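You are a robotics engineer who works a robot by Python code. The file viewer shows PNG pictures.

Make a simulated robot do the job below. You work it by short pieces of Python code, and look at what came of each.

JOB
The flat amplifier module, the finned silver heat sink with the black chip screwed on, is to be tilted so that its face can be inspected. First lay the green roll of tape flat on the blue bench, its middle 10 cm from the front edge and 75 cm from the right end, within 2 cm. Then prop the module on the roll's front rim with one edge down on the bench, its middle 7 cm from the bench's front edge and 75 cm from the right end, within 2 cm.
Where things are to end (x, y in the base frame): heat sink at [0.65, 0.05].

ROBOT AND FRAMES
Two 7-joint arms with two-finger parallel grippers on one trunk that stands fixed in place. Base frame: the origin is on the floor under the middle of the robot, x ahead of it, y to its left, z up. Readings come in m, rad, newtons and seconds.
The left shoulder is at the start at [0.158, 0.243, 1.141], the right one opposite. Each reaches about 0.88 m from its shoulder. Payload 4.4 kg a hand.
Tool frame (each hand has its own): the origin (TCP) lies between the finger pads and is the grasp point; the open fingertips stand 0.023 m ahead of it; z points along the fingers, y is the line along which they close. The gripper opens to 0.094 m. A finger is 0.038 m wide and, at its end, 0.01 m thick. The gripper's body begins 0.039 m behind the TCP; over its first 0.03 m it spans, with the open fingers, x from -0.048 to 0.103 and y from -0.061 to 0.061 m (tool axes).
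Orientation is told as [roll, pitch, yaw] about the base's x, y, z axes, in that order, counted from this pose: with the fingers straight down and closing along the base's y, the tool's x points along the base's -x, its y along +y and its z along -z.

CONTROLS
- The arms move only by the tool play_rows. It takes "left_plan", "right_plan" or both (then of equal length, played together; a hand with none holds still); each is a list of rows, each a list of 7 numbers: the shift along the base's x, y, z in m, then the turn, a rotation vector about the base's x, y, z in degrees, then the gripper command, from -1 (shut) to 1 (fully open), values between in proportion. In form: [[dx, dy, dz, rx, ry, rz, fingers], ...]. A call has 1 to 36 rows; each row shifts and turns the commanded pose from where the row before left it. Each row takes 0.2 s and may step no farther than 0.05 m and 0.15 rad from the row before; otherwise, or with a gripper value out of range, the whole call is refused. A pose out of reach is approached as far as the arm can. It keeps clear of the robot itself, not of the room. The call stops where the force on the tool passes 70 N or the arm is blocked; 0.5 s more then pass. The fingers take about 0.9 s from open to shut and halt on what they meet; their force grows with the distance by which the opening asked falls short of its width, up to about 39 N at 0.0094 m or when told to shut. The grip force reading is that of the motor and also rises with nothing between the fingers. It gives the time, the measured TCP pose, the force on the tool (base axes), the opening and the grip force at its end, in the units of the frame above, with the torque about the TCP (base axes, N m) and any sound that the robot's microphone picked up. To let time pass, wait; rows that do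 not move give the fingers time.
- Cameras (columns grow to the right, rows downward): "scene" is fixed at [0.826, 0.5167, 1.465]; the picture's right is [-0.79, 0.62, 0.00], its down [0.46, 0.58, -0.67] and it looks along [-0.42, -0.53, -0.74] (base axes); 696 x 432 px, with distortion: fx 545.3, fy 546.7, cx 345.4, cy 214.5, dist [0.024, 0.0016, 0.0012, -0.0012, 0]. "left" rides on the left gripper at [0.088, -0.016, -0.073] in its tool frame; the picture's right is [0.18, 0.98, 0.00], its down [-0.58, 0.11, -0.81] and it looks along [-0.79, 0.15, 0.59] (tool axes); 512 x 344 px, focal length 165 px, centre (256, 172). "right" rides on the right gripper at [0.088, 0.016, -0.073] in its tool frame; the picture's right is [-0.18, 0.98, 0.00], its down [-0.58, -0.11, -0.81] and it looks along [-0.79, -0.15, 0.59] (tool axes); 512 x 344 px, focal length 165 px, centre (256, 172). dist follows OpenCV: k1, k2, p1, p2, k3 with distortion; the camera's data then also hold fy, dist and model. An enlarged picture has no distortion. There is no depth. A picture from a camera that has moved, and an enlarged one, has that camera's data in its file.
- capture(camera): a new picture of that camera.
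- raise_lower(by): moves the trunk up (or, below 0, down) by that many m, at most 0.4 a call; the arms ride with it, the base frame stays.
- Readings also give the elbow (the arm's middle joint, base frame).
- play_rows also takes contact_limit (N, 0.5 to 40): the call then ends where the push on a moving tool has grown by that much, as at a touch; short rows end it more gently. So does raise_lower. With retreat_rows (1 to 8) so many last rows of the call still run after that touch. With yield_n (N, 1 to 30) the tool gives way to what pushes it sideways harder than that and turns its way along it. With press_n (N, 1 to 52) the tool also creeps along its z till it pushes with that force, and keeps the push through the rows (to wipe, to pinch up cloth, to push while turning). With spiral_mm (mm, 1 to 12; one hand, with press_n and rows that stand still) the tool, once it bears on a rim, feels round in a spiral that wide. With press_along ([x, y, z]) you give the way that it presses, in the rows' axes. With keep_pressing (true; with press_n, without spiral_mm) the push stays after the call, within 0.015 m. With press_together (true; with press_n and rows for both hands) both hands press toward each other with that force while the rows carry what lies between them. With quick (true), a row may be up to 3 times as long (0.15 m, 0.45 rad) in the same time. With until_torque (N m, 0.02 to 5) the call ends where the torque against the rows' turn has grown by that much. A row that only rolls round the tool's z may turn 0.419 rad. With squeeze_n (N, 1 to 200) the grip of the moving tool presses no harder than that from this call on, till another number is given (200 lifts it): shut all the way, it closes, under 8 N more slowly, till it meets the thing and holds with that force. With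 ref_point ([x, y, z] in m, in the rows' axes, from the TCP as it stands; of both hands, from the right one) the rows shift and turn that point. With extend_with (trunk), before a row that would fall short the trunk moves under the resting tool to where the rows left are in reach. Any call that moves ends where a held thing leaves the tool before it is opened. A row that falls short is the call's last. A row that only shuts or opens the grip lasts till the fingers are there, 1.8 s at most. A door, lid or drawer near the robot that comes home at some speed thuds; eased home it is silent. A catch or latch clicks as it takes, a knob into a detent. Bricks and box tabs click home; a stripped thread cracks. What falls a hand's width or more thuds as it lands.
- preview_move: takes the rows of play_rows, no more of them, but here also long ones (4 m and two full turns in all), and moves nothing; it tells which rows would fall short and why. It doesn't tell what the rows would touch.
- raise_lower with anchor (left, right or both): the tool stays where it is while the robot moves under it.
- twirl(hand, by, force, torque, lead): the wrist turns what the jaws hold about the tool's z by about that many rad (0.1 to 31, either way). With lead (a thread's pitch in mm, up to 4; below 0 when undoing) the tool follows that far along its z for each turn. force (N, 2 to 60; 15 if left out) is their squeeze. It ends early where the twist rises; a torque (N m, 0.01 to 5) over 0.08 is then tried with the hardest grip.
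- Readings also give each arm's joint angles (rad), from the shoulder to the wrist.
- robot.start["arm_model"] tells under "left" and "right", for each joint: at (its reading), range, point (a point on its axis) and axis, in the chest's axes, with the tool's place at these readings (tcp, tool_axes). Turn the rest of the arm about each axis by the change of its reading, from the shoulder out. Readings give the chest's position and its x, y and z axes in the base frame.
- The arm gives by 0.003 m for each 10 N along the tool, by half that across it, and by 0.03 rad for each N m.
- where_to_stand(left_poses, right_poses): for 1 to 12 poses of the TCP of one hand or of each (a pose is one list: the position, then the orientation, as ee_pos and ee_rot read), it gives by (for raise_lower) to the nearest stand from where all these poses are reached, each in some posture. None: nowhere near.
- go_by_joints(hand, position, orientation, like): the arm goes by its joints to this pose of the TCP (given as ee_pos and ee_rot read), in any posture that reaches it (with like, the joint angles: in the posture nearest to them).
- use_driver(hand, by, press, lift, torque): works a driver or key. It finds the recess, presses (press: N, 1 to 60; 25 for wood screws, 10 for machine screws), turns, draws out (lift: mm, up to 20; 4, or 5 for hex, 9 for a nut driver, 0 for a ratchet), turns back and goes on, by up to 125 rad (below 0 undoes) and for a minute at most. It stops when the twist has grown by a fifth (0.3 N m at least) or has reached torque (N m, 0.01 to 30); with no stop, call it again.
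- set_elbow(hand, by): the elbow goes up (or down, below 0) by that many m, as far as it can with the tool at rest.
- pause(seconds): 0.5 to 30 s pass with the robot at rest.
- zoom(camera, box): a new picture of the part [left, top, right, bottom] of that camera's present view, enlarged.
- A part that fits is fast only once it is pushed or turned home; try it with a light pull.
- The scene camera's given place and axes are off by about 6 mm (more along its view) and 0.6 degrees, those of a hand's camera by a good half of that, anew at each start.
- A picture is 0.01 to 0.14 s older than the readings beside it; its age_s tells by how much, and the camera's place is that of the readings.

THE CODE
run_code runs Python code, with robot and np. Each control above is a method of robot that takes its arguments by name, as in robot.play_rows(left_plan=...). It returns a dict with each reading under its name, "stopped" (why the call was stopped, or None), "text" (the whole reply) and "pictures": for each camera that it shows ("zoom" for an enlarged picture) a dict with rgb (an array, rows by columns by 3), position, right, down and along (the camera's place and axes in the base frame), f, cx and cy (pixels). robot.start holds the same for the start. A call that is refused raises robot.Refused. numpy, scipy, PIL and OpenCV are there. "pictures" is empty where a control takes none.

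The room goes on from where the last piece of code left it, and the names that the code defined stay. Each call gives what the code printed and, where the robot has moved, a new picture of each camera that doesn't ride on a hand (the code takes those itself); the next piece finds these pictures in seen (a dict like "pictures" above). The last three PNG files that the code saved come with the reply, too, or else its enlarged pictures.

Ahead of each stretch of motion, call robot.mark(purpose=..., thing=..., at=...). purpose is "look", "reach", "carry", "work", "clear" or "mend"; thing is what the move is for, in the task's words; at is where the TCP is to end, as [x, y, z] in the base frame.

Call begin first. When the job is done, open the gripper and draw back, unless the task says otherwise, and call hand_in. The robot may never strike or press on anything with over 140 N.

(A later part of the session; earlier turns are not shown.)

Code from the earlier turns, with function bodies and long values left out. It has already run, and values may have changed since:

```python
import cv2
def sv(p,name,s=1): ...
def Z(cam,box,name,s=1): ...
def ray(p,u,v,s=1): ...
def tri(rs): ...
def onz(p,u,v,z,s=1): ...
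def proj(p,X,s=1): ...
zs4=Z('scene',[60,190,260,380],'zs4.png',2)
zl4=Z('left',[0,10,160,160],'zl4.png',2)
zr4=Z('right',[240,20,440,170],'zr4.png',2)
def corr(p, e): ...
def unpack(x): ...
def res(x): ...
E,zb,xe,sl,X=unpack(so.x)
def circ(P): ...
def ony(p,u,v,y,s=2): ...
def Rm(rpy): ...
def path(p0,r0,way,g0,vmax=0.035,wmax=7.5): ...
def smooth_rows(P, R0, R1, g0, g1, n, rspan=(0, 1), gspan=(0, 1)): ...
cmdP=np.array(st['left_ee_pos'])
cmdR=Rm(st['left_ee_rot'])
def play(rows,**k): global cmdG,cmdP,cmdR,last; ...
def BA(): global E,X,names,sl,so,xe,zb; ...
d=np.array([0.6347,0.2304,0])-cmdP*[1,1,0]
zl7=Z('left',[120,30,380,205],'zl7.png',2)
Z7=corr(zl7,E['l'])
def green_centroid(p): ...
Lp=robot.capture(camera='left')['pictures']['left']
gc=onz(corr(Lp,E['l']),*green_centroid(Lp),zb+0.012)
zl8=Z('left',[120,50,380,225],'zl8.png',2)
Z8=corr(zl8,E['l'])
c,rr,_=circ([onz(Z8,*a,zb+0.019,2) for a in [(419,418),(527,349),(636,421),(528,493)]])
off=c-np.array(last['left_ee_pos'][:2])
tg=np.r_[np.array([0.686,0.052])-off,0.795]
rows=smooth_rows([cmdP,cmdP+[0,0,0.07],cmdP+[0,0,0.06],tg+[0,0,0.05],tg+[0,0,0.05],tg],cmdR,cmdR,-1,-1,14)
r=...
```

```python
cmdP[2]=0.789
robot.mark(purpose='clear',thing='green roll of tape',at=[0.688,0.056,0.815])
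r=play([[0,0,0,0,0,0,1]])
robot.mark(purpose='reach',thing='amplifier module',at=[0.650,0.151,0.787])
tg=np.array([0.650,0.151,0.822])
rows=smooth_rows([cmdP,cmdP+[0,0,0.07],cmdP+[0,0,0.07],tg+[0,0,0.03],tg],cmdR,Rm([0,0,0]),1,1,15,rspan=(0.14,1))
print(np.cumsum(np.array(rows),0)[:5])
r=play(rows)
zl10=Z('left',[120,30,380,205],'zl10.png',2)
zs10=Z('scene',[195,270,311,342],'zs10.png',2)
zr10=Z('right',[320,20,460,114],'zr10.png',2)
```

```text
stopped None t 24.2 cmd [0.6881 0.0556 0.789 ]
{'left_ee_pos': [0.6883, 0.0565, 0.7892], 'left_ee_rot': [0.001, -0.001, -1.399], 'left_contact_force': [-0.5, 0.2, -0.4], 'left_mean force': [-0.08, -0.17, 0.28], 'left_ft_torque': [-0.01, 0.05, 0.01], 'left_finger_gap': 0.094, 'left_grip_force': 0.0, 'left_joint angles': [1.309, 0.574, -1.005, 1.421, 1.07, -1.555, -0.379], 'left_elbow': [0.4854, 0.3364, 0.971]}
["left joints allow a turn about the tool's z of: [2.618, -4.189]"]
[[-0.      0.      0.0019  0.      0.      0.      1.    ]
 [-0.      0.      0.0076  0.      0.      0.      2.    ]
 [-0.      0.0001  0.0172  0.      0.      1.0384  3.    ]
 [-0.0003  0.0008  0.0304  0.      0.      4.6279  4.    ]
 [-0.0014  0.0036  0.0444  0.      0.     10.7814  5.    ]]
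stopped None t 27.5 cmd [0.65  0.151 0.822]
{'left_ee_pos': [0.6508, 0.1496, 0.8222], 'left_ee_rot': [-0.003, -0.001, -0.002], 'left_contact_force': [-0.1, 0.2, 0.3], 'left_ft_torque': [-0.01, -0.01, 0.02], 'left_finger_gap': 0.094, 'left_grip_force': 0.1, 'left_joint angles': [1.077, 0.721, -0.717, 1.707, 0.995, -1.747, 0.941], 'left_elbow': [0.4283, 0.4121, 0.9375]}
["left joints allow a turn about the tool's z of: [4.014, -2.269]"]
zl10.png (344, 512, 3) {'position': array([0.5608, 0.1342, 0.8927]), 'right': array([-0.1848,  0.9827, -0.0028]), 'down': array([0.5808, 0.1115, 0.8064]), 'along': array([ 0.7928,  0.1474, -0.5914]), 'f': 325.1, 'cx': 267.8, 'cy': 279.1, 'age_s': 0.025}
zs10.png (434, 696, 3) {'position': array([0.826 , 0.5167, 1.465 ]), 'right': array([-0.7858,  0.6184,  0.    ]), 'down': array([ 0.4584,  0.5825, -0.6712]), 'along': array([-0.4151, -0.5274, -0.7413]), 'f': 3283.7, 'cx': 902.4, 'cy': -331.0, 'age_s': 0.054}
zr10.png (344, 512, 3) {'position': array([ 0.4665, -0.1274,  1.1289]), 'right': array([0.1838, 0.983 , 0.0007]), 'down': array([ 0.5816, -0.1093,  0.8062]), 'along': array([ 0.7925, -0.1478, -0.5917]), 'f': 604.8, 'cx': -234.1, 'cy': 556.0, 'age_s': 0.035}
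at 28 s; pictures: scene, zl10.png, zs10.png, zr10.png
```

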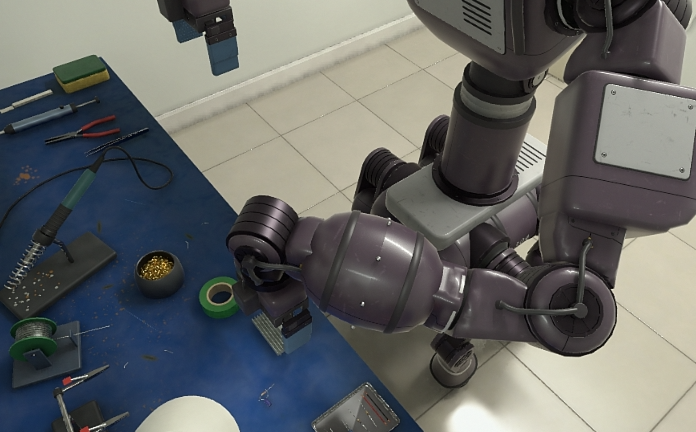

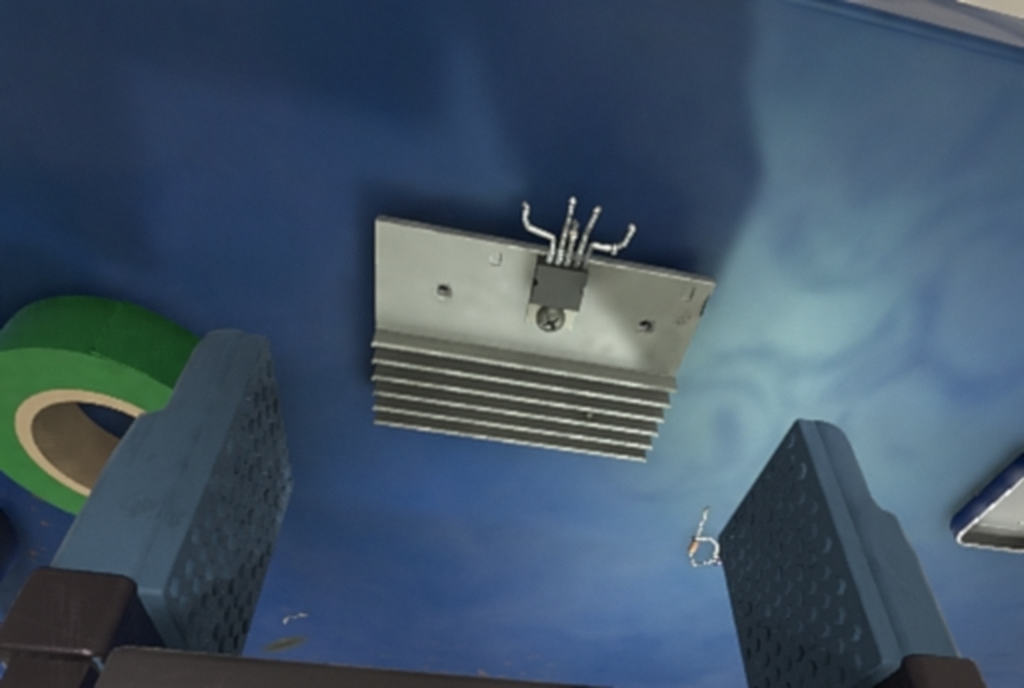

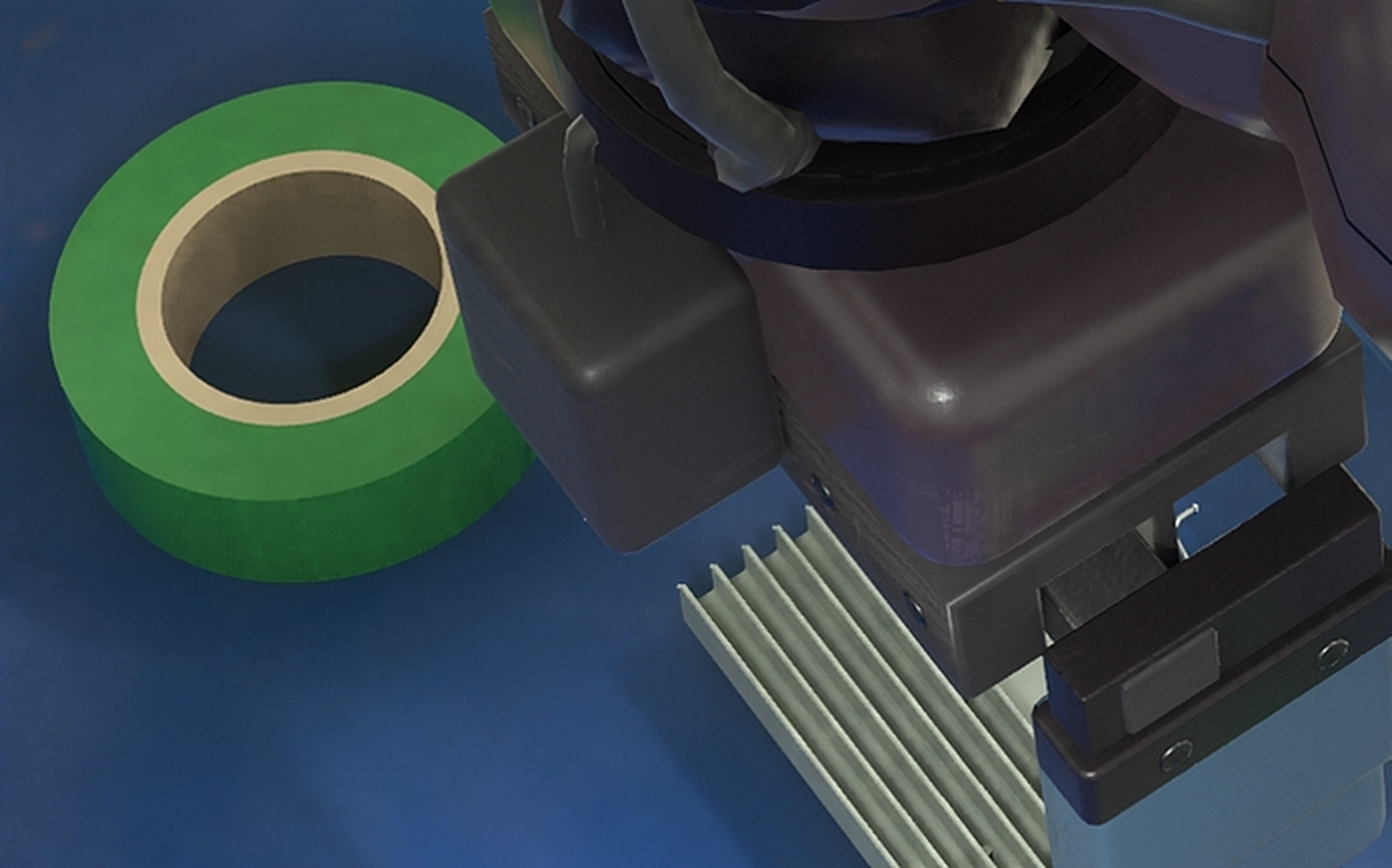

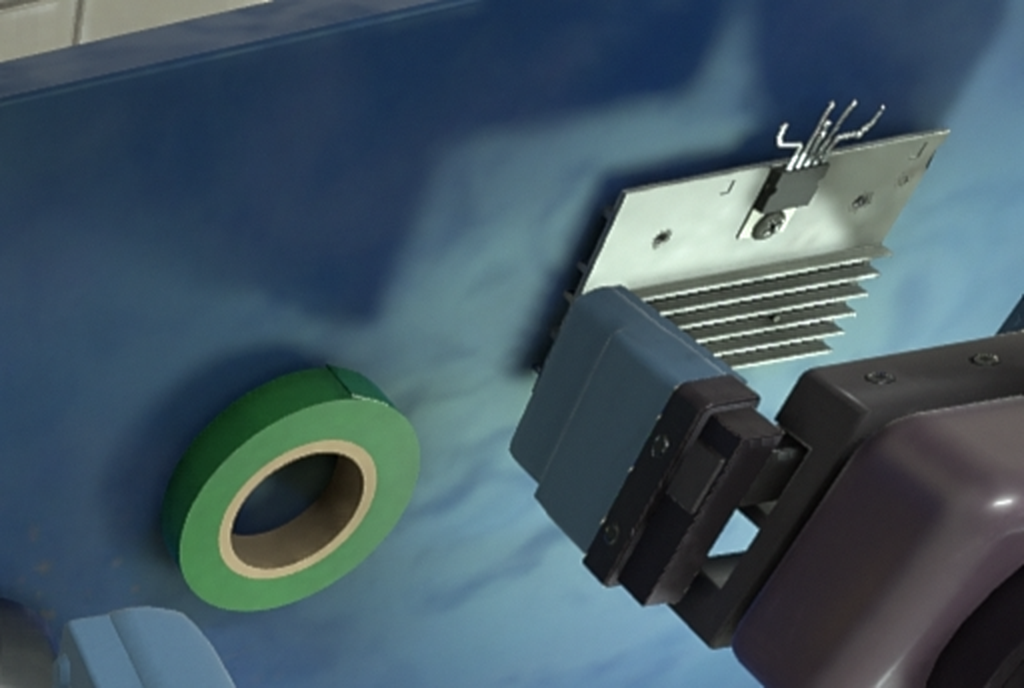

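```python
Z10=corr(zl10,E['l']);S10=corr(zs10,E['s']);R10=corr(zr10,E['r'])
new={'A':(376,221),'B':(716,284),'h1':(444,291),'h2':(646,326),'screw':(550,321),'bf-':(375,423),'bf+':(646,460),'ff-':(372,345),'ff+':(676,389),'wire':(707,508),'leg1':(525,205),'leg5':(632,228)}
for k,uv in new.items(): print(k,onz(Z10,*uv,X[k][2],2),X[k])
print('scene bf-',onz(S10,680,586,X['bf-'][2],2))
print(circ([onz(S10,*a,zb+0.019,2) for a in [(49,320),(340,81),(255,500),(497,398),(500,139)]]),circ([onz(S10,*a,zb+0.019,2) for a in [(136,303),(325,150),(272,426)]]))
print(circ([onz(R10,*a,zb+0.019,2) for a in [(219,535),(335,439),(377,475),(258,579)]]))
print(circ([onz(Z10,*a,zb+0.019,2) for a in [(14,422),(70,389),(140,407),(85,496)]]))
# fingertip in tool frame
tcp=np.array(last['left_ee_pos'])
for uv,y in [((800,420),0.047),((720,540),0.047),((266,336),-0.047),((293,482),-0.047)]: print((ony(Z10,*uv,tcp[1]+y)-tcp)*1000)
```

```text
A [0.6227 0.1149 0.7684] [0.6233 0.1163 0.7684]
B [0.6229 0.1836 0.7688] [0.6233 0.1855 0.7688]
h1 [0.6344 0.1287 0.7692] [0.6352 0.1301 0.7692]
h2 [0.6346 0.1724 0.7692] [0.6355 0.1742 0.7692]
screw [0.6353 0.1512 0.7722] [0.6362 0.1532 0.7722]
bf- [0.6692 0.1149 0.7738] [0.6699 0.1164 0.7738]
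bf+ [0.6695 0.1834 0.7736] [0.6701 0.1857 0.7736]
ff- [0.647  0.1145 0.7736] [0.6472 0.1164 0.7736]
ff+ [0.6459 0.1828 0.7741] [0.6475 0.1857 0.7741]
wire [0.6954 0.2125 0.7632] [0.6964 0.215  0.7632]
leg1 [0.6131 0.1421 0.7718] [0.6139 0.1442 0.7718]
leg5 [0.6135 0.1625 0.7718] [0.6143 0.1646 0.7718]
scene bf- [0.6701 0.1165 0.7738]
(array([0.6861, 0.0554]), np.float64(0.03082630922314735), np.float64(2.207618143383224e-05)) (array([0.6862, 0.0555]), np.float64(0.02030439785251093), np.float64(3.5574945041496023e-16))
(array([0.6861, 0.0553]), np.float64(0.02038560314989954), np.float64(1.1876888348880498e-05))
(array([0.6853, 0.0541]), np.float64(0.02059871168156771), np.float64(2.692478928434596e-05))
[-22.7348  47.     -20.5819]
[ 13.7875  47.     -20.5235]
[-24.6589 -47.     -18.9726]
[ 11.0832 -47.     -20.1112]
at 28 s; pictures: none, as the robot has not moved
```

```python
robot.mark(purpose='reach',thing='amplifier module',at=[0.650,0.150,0.787])
r=play([[0,0,-0.0175,0,0,0,1]]*2,contact_limit=6)
za=Z('left',[120,30,380,205],'zl11a.png',2)
# is the module still where it was? compare the bench plane in both views
def rect(p,z,xr=(0.61,0.68),yr=(0.108,0.192),st=0.0004):
    xs=np.arange(*xr,st);ys=np.arange(*yr,st);G=np.array([[x,y,z] for x in xs for y in ys])
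    uv=proj(p,G).reshape(len(xs),len(ys),2).astype(np.float32)
    return cv2.remap(np.asarray(p['rgb']).astype(np.uint8),uv[...,0],uv[...,1],cv2.INTER_LINEAR)
def grey(a): a=a.astype(int);return a[...,1]>a[...,2]-2
m0=grey(rect(Z10,0.770));m1=grey(rect(corr(za,E['l']),0.770));iou=(m0&m1).sum()/(m0|m1).sum();print('iou',iou)
if r['stopped'] is None and abs(r['left_ee_pos'][2]-0.787)<0.0015 and iou>0.8:
    r=play([[0,0,0,0,0,0,-1]],squeeze_n=18)
zl11=Z('left',[120,30,380,205],'zl11.png',2)
zr11=Z('right',[320,20,460,114],'zr11.png',2)
```

```text
stopped None t 29.4 cmd [0.65  0.151 0.787]
{'left_ee_pos': [0.6504, 0.1513, 0.7869], 'left_ee_rot': [-0.003, -0.001, -0.003], 'left_contact_force': [-0.4, 0.9, 0.1], 'left_ft_torque': [-0.02, 0.01, -0.06], 'left_finger_gap': 0.094, 'left_grip_force': 0.2, 'left_joint angles': [1.045, 0.703, -0.744, 1.662, 0.953, -1.688, 0.913], 'left_elbow': [0.42, 0.4101, 0.9265]}
["left joints allow a turn about the tool's z of: [4.014, -2.443]"]
zl11a.png (344, 512, 3) {'position': array([0.5614, 0.1342, 0.8609]), 'right': array([-0.1821,  0.9833, -0.004 ]), 'down': array([0.5806, 0.1108, 0.8066]), 'along': array([ 0.7936,  0.1446, -0.5911]), 'f': 325.1, 'cx': 267.8, 'cy': 279.1, 'age_s': 0.028}
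iou 0.8508088206494065
stopped None t 31.6 cmd [0.65  0.151 0.787]
{'left_ee_pos': [0.6502, 0.1512, 0.7871], 'left_ee_rot': [-0.001, -0.001, -0.003], 'left_contact_force': [0.8, 0.1, 0.7], 'left_mean force': [0.25, -0.04, 0.03], 'left_ft_torque': [0.03, 0.0, -0.02], 'left_finger_gap': 0.0683, 'left_grip_force': 16.5, 'left_joint angles': [1.045, 0.703, -0.744, 1.663, 0.951, -1.689, 0.915], 'left_elbow': [0.42, 0.4101, 0.9265]}
["left joints allow a turn about the tool's z of: [4.014, -2.443]"]
zl11.png (344, 512, 3) {'position': array([0.5612, 0.134 , 0.861 ]), 'right': array([-0.1822,  0.9833, -0.0034]), 'down': array([0.5805, 0.1102, 0.8068]), 'along': array([ 0.7937,  0.1451, -0.5908]), 'f': 325.1, 'cx': 267.8, 'cy': 279.1, 'age_s': 0.033}
zr11.png (344, 512, 3) {'position': array([ 0.4665, -0.1274,  1.1288]), 'right': array([0.1839, 0.9829, 0.0005]), 'down': array([ 0.5817, -0.1093,  0.8061]), 'along': array([ 0.7923, -0.148 , -0.5919]), 'f': 604.8, 'cx': -234.1, 'cy': 556.0, 'age_s': 0.043}
at 32 s; pictures: scene, zl11a.png, zl11.png, zr11.png
```

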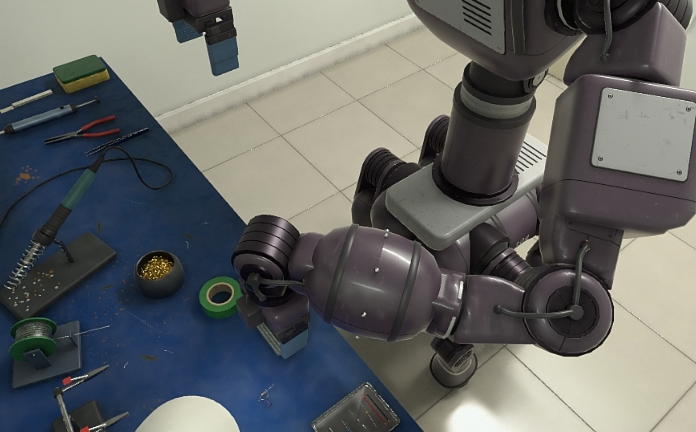

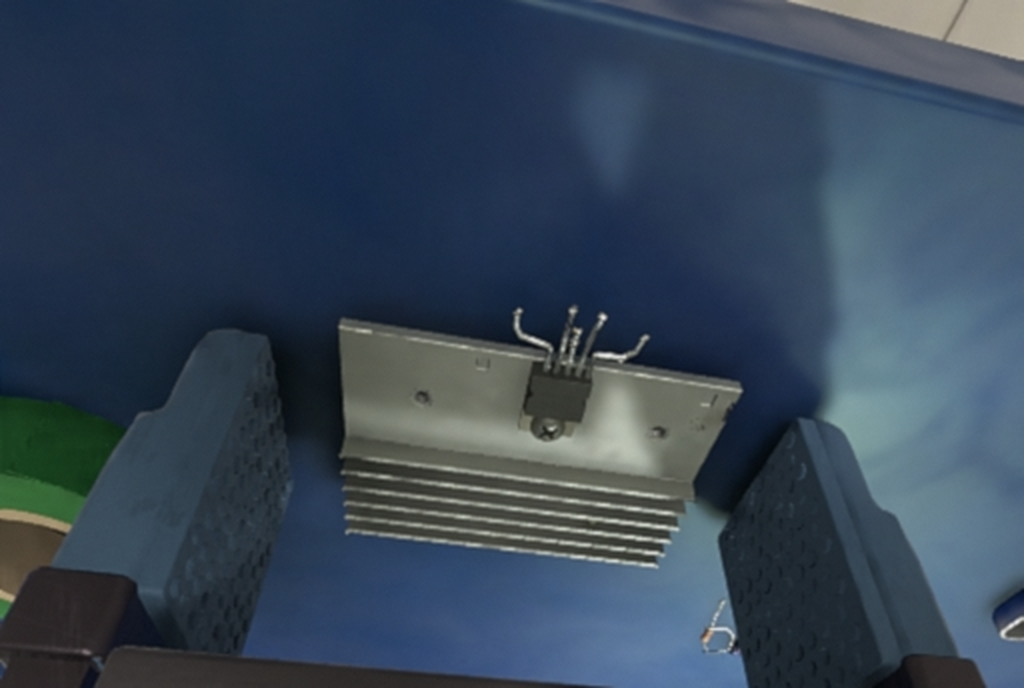

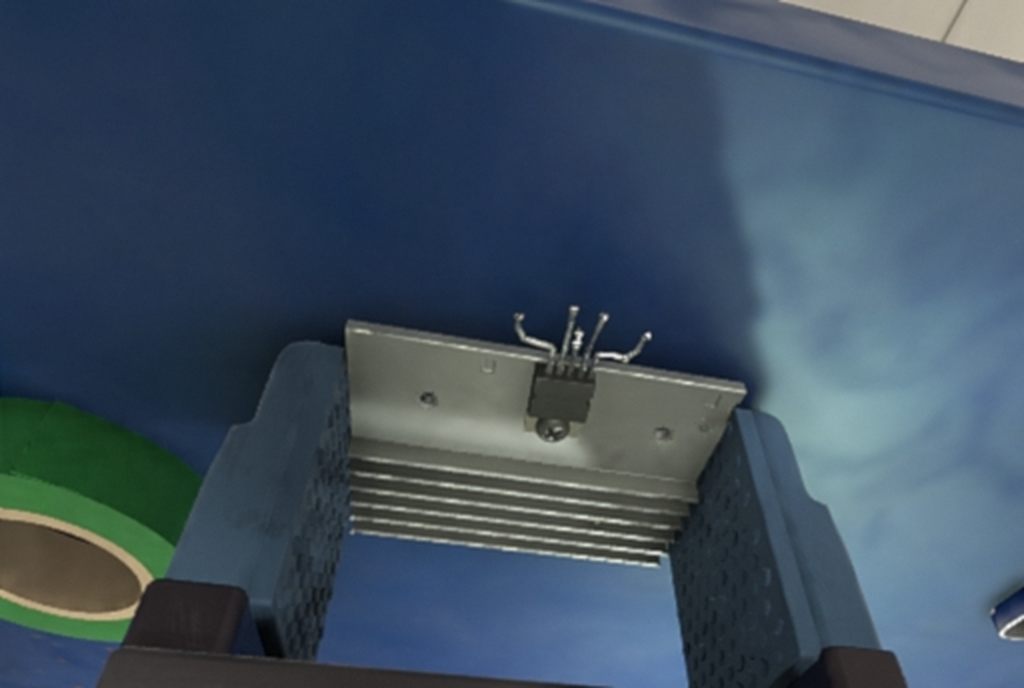

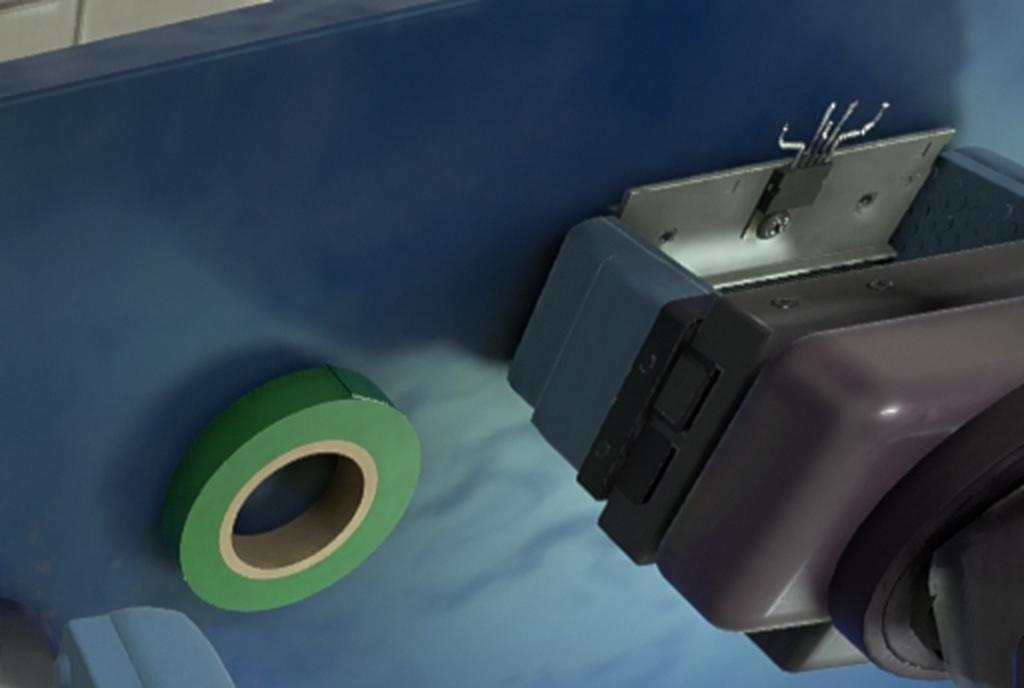

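```python
gP=np.array(last['left_ee_pos']);gR=Rm(last['left_ee_rot'])
tg=np.array([0.6333,0.0542,0.804])
robot.mark(purpose='carry',thing='amplifier module',at=[0.6333,0.0542,0.795])
rows=smooth_rows([cmdP,cmdP+[0,0,0.055],cmdP+[0,0,0.055],tg+[0,0,0.035],tg+[0,0,0.03],tg],cmdR,Rm([0,np.radians(-31),0]),-1,-1,13,rspan=(0.15,0.9))
print(robot.preview_move(left_plan=rows)['text'])
r=play(rows)
zl12=Z('left',[120,30,380,205],'zl12.png',2)
zs12=Z('scene',[195,250,311,322],'zs12.png',2)
zr12=Z('right',[335,40,415,104],'zr12.png',2)
```

```text
every row is in reach
stopped None t 34.5 cmd [0.6333 0.0542 0.804 ]
{'left_ee_pos': [0.6343, 0.0544, 0.8034], 'left_ee_rot': [-0.003, -0.543, -0.004], 'left_contact_force': [0.0, 0.3, -0.1], 'left_ft_torque': [-0.01, 0.02, 0.05], 'left_finger_gap': 0.0683, 'left_grip_force': 16.1, 'left_joint angles': [1.045, 0.602, -0.923, 1.88, 0.387, -1.548, 1.208], 'left_elbow': [0.4189, 0.3742, 0.9012]}
["left joints allow a turn about the tool's z of: [5.585, -2.618]"]
zl12.png (344, 512, 3) {'position': array([0.5213, 0.0389, 0.8192]), 'right': array([-0.1522,  0.9834, -0.0983]), 'down': array([0.083 , 0.1118, 0.9902]), 'along': array([ 0.9849,  0.1425, -0.0986]), 'f': 325.1, 'cx': 267.8, 'cy': 279.1, 'age_s': 0.038}
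zs12.png (434, 696, 3) {'position': array([0.826 , 0.5167, 1.465 ]), 'right': array([-0.7858,  0.6184,  0.    ]), 'down': array([ 0.4584,  0.5825, -0.6712]), 'along': array([-0.4151, -0.5274, -0.7413]), 'f': 3281.4, 'cx': 902.2, 'cy': -211.1, 'age_s': 0.035}
zr12.png (344, 512, 3) {'position': array([ 0.4666, -0.1275,  1.1289]), 'right': array([0.184 , 0.9829, 0.0005]), 'down': array([ 0.5816, -0.1093,  0.8062]), 'along': array([ 0.7924, -0.1481, -0.5917]), 'f': 888.8, 'cx': -383.6, 'cy': 709.5, 'age_s': 0.048}
at 35 s; pictures: scene, zl12.png, zs12.png, zr12.png
```

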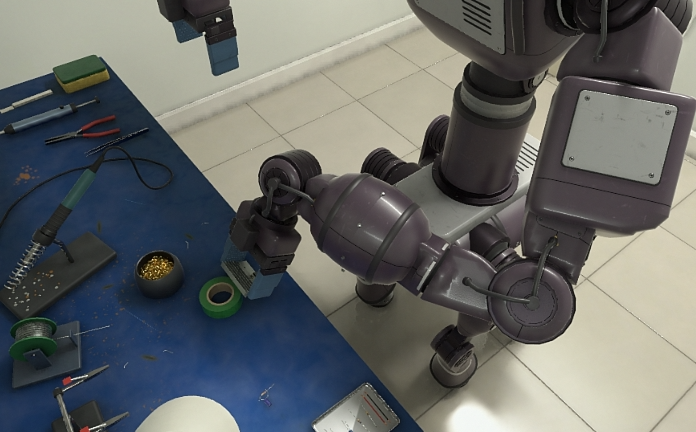

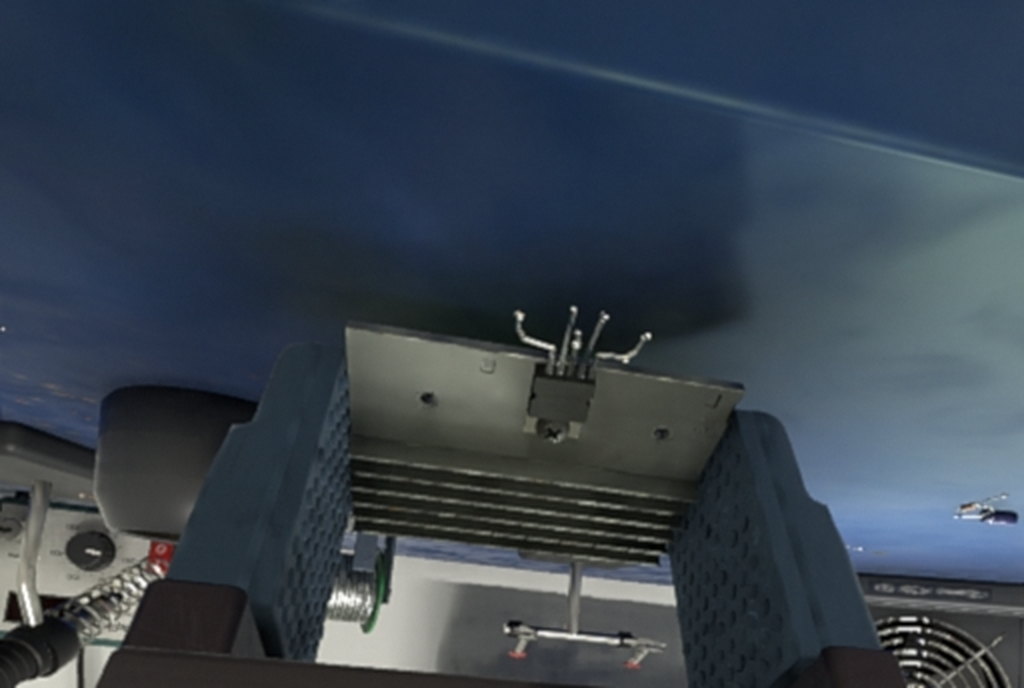

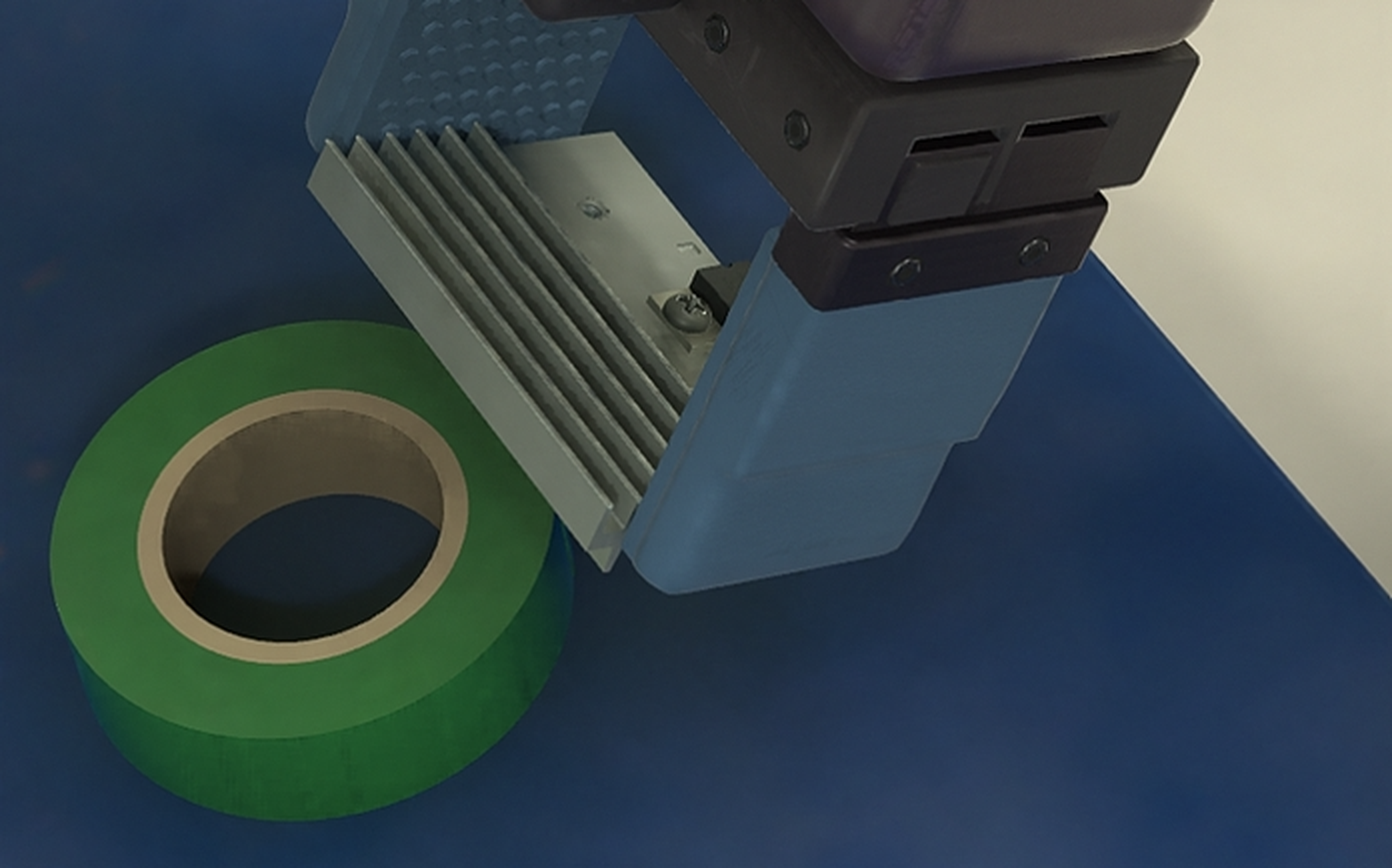

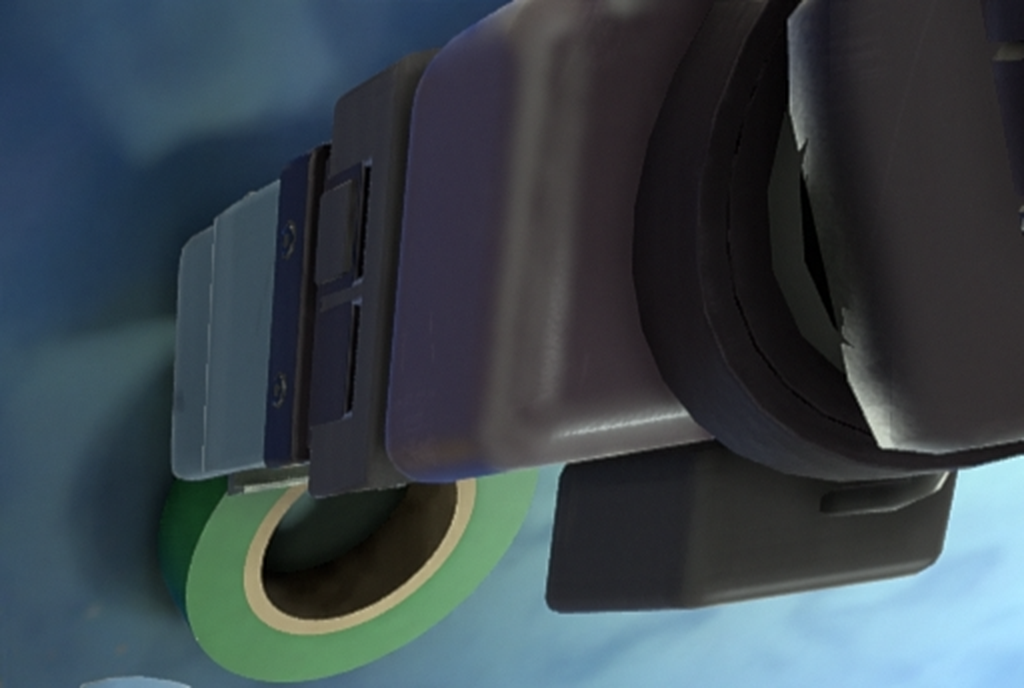

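```python
S12=corr(zs12,E['s']);R12=corr(zr12,E['r'])
def mod(s,y,h):
    P=np.array([0.6230+s/1000,gP[1]+y/1000,zb+h/1000])
    return np.array(last['left_ee_pos'])+(Rm(last['left_ee_rot'])*gR.inv()).apply(P-gP)
for n,m,uv in [('A',(0,-34.5,7),(612,132)),('bf-',(46.7,-34.5,12),(329,140)),('bf+',(46.7,34.5,12),(612,508)),('bb-',(47.2,-34.5,4.7),(307,185)),('bb+',(47.2,34.5,4.7),(587,552)),('r5',(42.8,34.5,0),(607,573))]:
    P=mod(*m);print(n,P,proj(S12,P,2),uv,onz(S12,*uv,P[2],2))
print(tri([ray(S12,307,185,2),ray(R12,229,494,2)]))
print(circ([onz(S12,*a,zb+0.019,2) for a in [(50,558),(340,320),(258,739),(552,520)]]))
print('rib5',mod(41.8,0,0),'rib4',mod(33.8,0,0),'rib1',mod(5,0,0),'leg',mod(-9.5,0,10))
```

```text
A [0.6204 0.0198 0.7737] [[617.2761 117.7097]] (612, 132) [0.6222 0.0214 0.7737]
bf- [0.6579 0.0198 0.8021] [[333.9342 126.4007]] (329, 140) [0.6594 0.0213 0.8021]
bf+ [0.658  0.0888 0.8018] [[618.5999 491.9431]] (612, 508) [0.6599 0.0903 0.8018]
bb- [0.662  0.0198 0.7961] [[311.9164 170.9611]] (307, 185) [0.6636 0.0214 0.7961]
bb+ [0.6622 0.0888 0.7958] [[594.6153 537.242 ]] (587, 552) [0.664  0.0901 0.7958]
r5 [0.6609 0.0888 0.7895] [[610.487  560.1933]] (607, 573) [0.6622 0.0901 0.7895]
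(array([0.6636, 0.0214, 0.7961]), array([0., 0.]))
(array([0.6862, 0.0554]), np.float64(0.030804831564087268), np.float64(3.128609731142691e-05))
rib5 [0.6599 0.0543 0.7891] rib4 [0.6531 0.0543 0.785 ] rib1 [0.6284 0.0543 0.7702] leg [0.6108 0.0544 0.7712]
at 35 s; pictures: none, as the robot has not moved
```

```python
robot.mark(purpose='carry',thing='amplifier module',at=[0.6325,0.0542,0.795])
r=play([[-0.0007,0,-0.002,0,0,0,-1]]*2+[[0,0,-0.001,0,0,0,-1]]*7,contact_limit=2.5)
zl13=Z('left',[160,80,340,200],'zl13.png',2)
zs13=Z('scene',[195,250,311,322],'zs13.png',2)
zr13=Z('right',[335,40,415,104],'zr13.png',2)
print('rib5',mod(41.8,0,0),'rib4',mod(33.8,0,0),'rib1',mod(5,0,0),'leg',mod(-9.5,0,10),'box',mod(0,0,0))
```

```text
stopped stopped in row 9 (left hand): the force on the tool changed by as much as was asked; the commanded pose now lies on the row's line, as far along as the tool got t 37.2 cmd [0.6319 0.0542 0.793 ]
{'left_ee_pos': [0.6314, 0.0545, 0.7936], 'left_ee_rot': [-0.003, -0.543, -0.006], 'left_contact_force': [-0.2, 0.7, 0.4], 'left_ft_torque': [0.03, -0.02, 0.03], 'left_finger_gap': 0.0683, 'left_grip_force': 16.2, 'left_joint angles': [1.033, 0.597, -0.93, 1.871, 0.374, -1.536, 1.21], 'left_elbow': [0.4146, 0.3711, 0.8991]}
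["left joints allow a turn about the tool's z of: [5.585, -2.618]", "stopped in row 9 (left hand): the force on the tool changed by as much as was asked; the commanded pose now lies on the row's line, as far along as the tool got"]
zl13.png (344, 512, 3) {'position': array([0.5195, 0.0384, 0.8102]), 'right': array([-0.1523,  0.9835, -0.0982]), 'down': array([0.0852, 0.1121, 0.99  ]), 'along': array([ 0.9847,  0.1423, -0.1008]), 'f': 470.4, 'cx': 273.1, 'cy': 263.0, 'age_s': 0.041}
zs13.png (434, 696, 3) {'position': array([0.826 , 0.5167, 1.465 ]), 'right': array([-0.7858,  0.6184,  0.    ]), 'down': array([ 0.4584,  0.5825, -0.6712]), 'along': array([-0.4151, -0.5274, -0.7413]), 'f': 3281.4, 'cx': 902.2, 'cy': -211.1, 'age_s': 0.037}
zr13.png (344, 512, 3) {'position': array([ 0.4665, -0.1274,  1.1288]), 'right': array([0.1839, 0.9829, 0.0005]), 'down': array([ 0.5818, -0.1094,  0.806 ]), 'along': array([ 0.7923, -0.148 , -0.592 ]), 'f': 888.8, 'cx': -383.6, 'cy': 709.5, 'age_s': 0.051}
rib5 [0.657  0.0543 0.7793] rib4 [0.6502 0.0544 0.7752] rib1 [0.6255 0.0544 0.7604] leg [0.6079 0.0545 0.7614] box [0.6212 0.0544 0.7578]
at 37 s; pictures: scene, zl13.png, zs13.png, zr13.png
```

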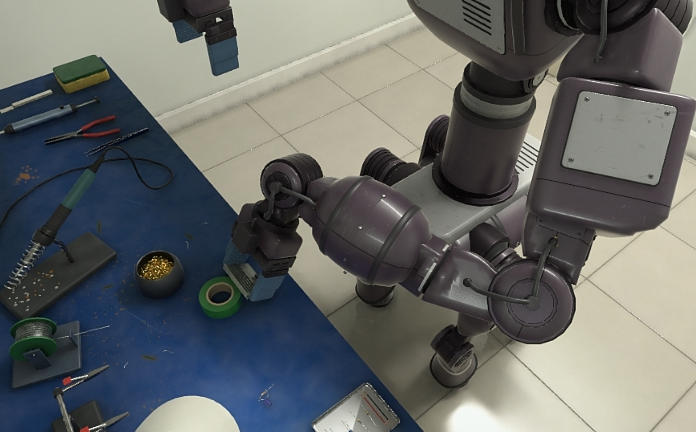

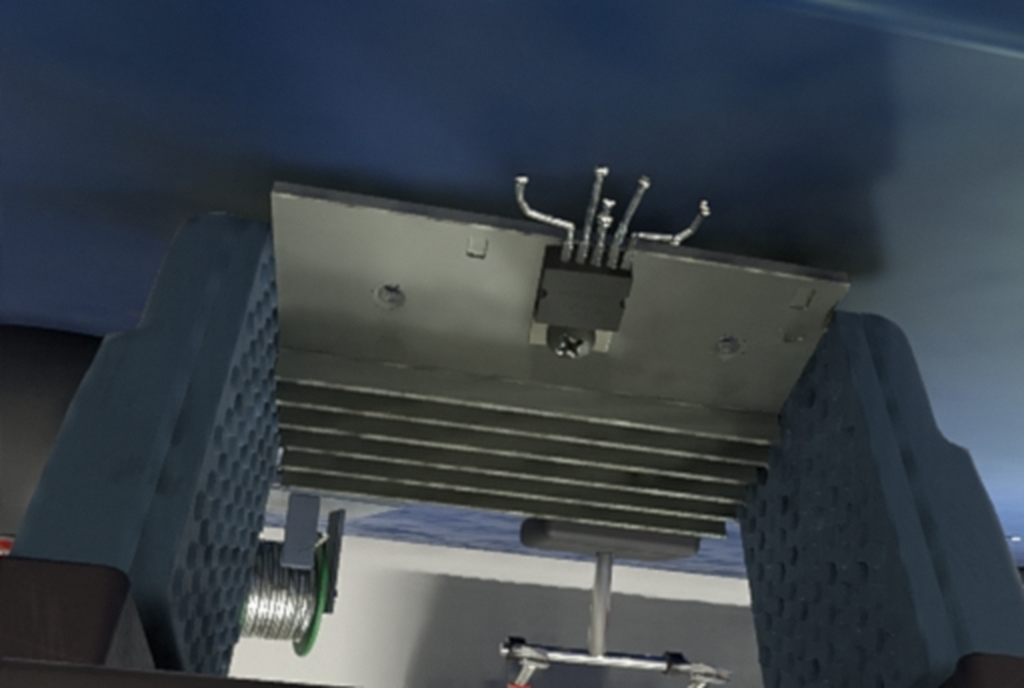

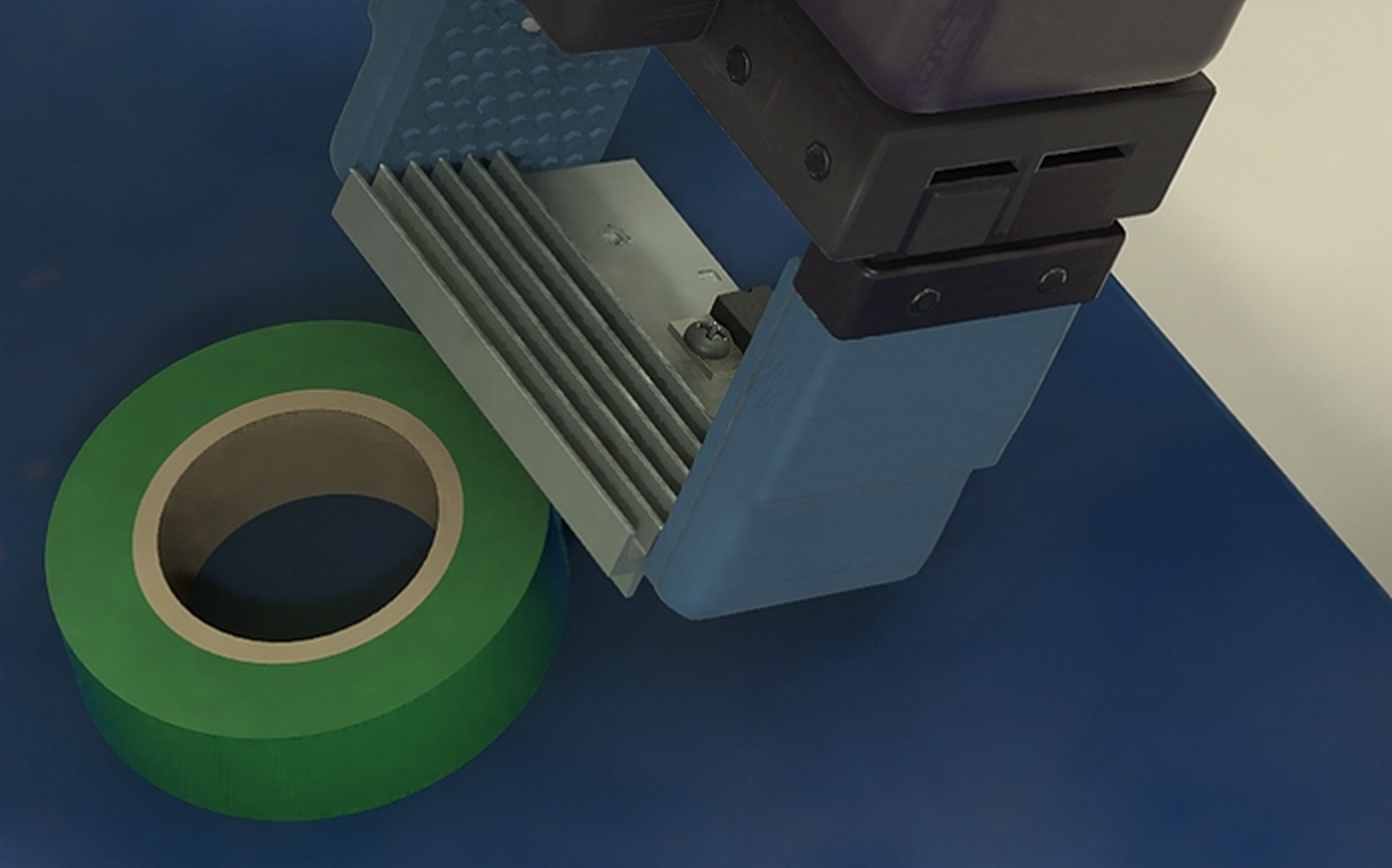

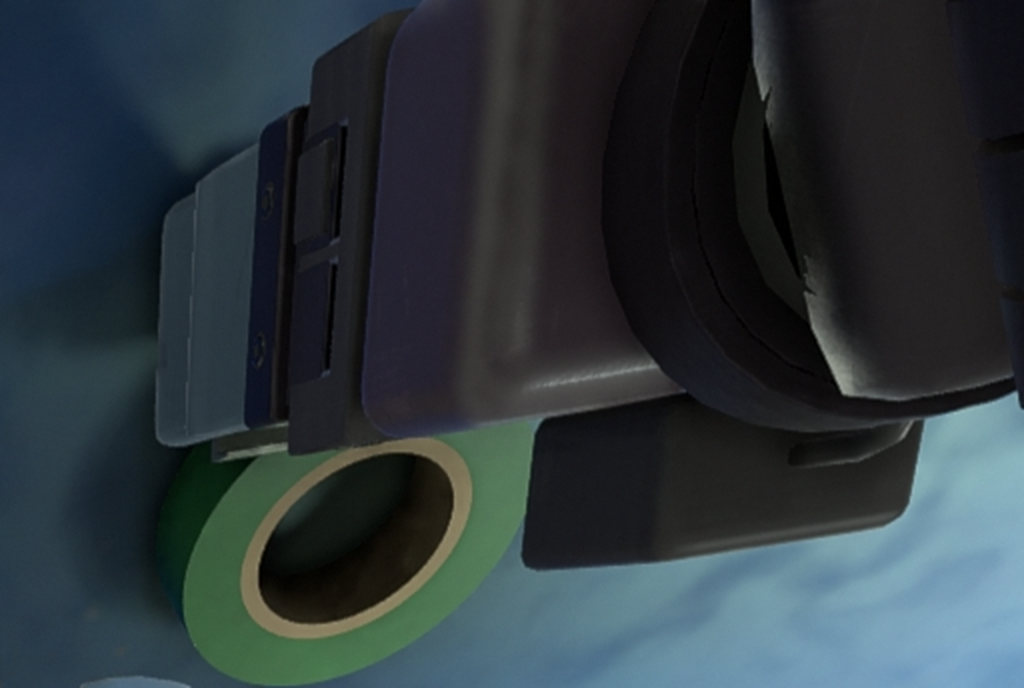

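```python
S13=corr(zs13,E['s']);R13=corr(zr13,E['r'])
bb,_=tri([ray(S13,331,212,2),ray(R13,212,462,2)]);print(bb,_,mod(47.2,-34.5,4.7))
dd=bb-mod(47.2,-34.5,4.7)
c,rr,_=circ([onz(S13,*a,zb+0.019,2) for a in [(45,558),(336,320),(254,739),(547,520)]]);print(c,rr,c[0]-rr)
for n,m in dict(rib5f=(41.8,0,0),rib5b=(42.8,0,0),rib4=(33.8,0,0),rib1=(5,0,0),leg=(-9.5,0,10),mid=(23.5,0,6),A=(0,-34.5,7)).items(): print(n,mod(*m)+dd)
print(proj(S13,mod(0,-34.5,7)+dd,2),(635,159),proj(S13,mod(42.8,34.5,0)+dd,2),(628,599))
```

```text
[0.6613 0.0207 0.7876] [0. 0.] [0.6591 0.0199 0.7863]
[0.6867 0.055 ] 0.03080306290154904 0.6558501817255141
rib5f [0.6593 0.0552 0.7807]
rib5b [0.6601 0.0552 0.7812]
rib4 [0.6524 0.0552 0.7766]
rib1 [0.6277 0.0552 0.7617]
leg [0.6102 0.0553 0.7628]
mid [0.6405 0.0552 0.7764]
A [0.6197 0.0208 0.7653]
[[633.5757 157.9029]] (635, 159) [[626.8283 600.3845]] (628, 599)
at 37 s; pictures: none, as the robot has not moved
```

```python
cmdP[2]=0.7935
robot.mark(purpose='clear',thing='amplifier module',at=[0.56,0.12,0.96])
r=play([[0,0,0,0,0,0,1]])
zl14=Z('left',[160,80,340,200],'zl14.png',2)
zs14=Z('scene',[195,250,311,322],'zs14.png',2)
```

```text
stopped None t 38.0 cmd [0.6319 0.0542 0.7935]
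{'left_ee_pos': [0.6314, 0.0544, 0.7935], 'left_ee_rot': [-0.004, -0.538, 0.004], 'left_contact_force': [0.6, 0.0, 0.3], 'left_mean force': [0.25, 0.18, 0.28], 'left_ft_torque': [0.01, 0.03, 0.0], 'left_finger_gap': 0.0936, 'left_grip_force': 0.1, 'left_joint angles': [1.033, 0.593, -0.93, 1.869, 0.37, -1.541, 1.216], 'left_elbow': [0.4146, 0.3711, 0.8991]}
["left joints allow a turn about the tool's z of: [5.585, -2.618]"]
zl14.png (344, 512, 3) {'position': array([0.5197, 0.0352, 0.8106]), 'right': array([-0.1613,  0.982 , -0.0984]), 'down': array([0.0812, 0.1126, 0.9903]), 'along': array([ 0.9836,  0.1518, -0.0979]), 'f': 470.4, 'cx': 273.1, 'cy': 263.0, 'age_s': 0.042}
zs14.png (434, 696, 3) {'position': array([0.826 , 0.5167, 1.465 ]), 'right': array([-0.7858,  0.6184,  0.    ]), 'down': array([ 0.4584,  0.5825, -0.6712]), 'along': array([-0.4151, -0.5274, -0.7413]), 'f': 3281.4, 'cx': 902.2, 'cy': -211.1, 'age_s': 0.038}
at 38 s; pictures: scene, zl14.png, zs14.png
```

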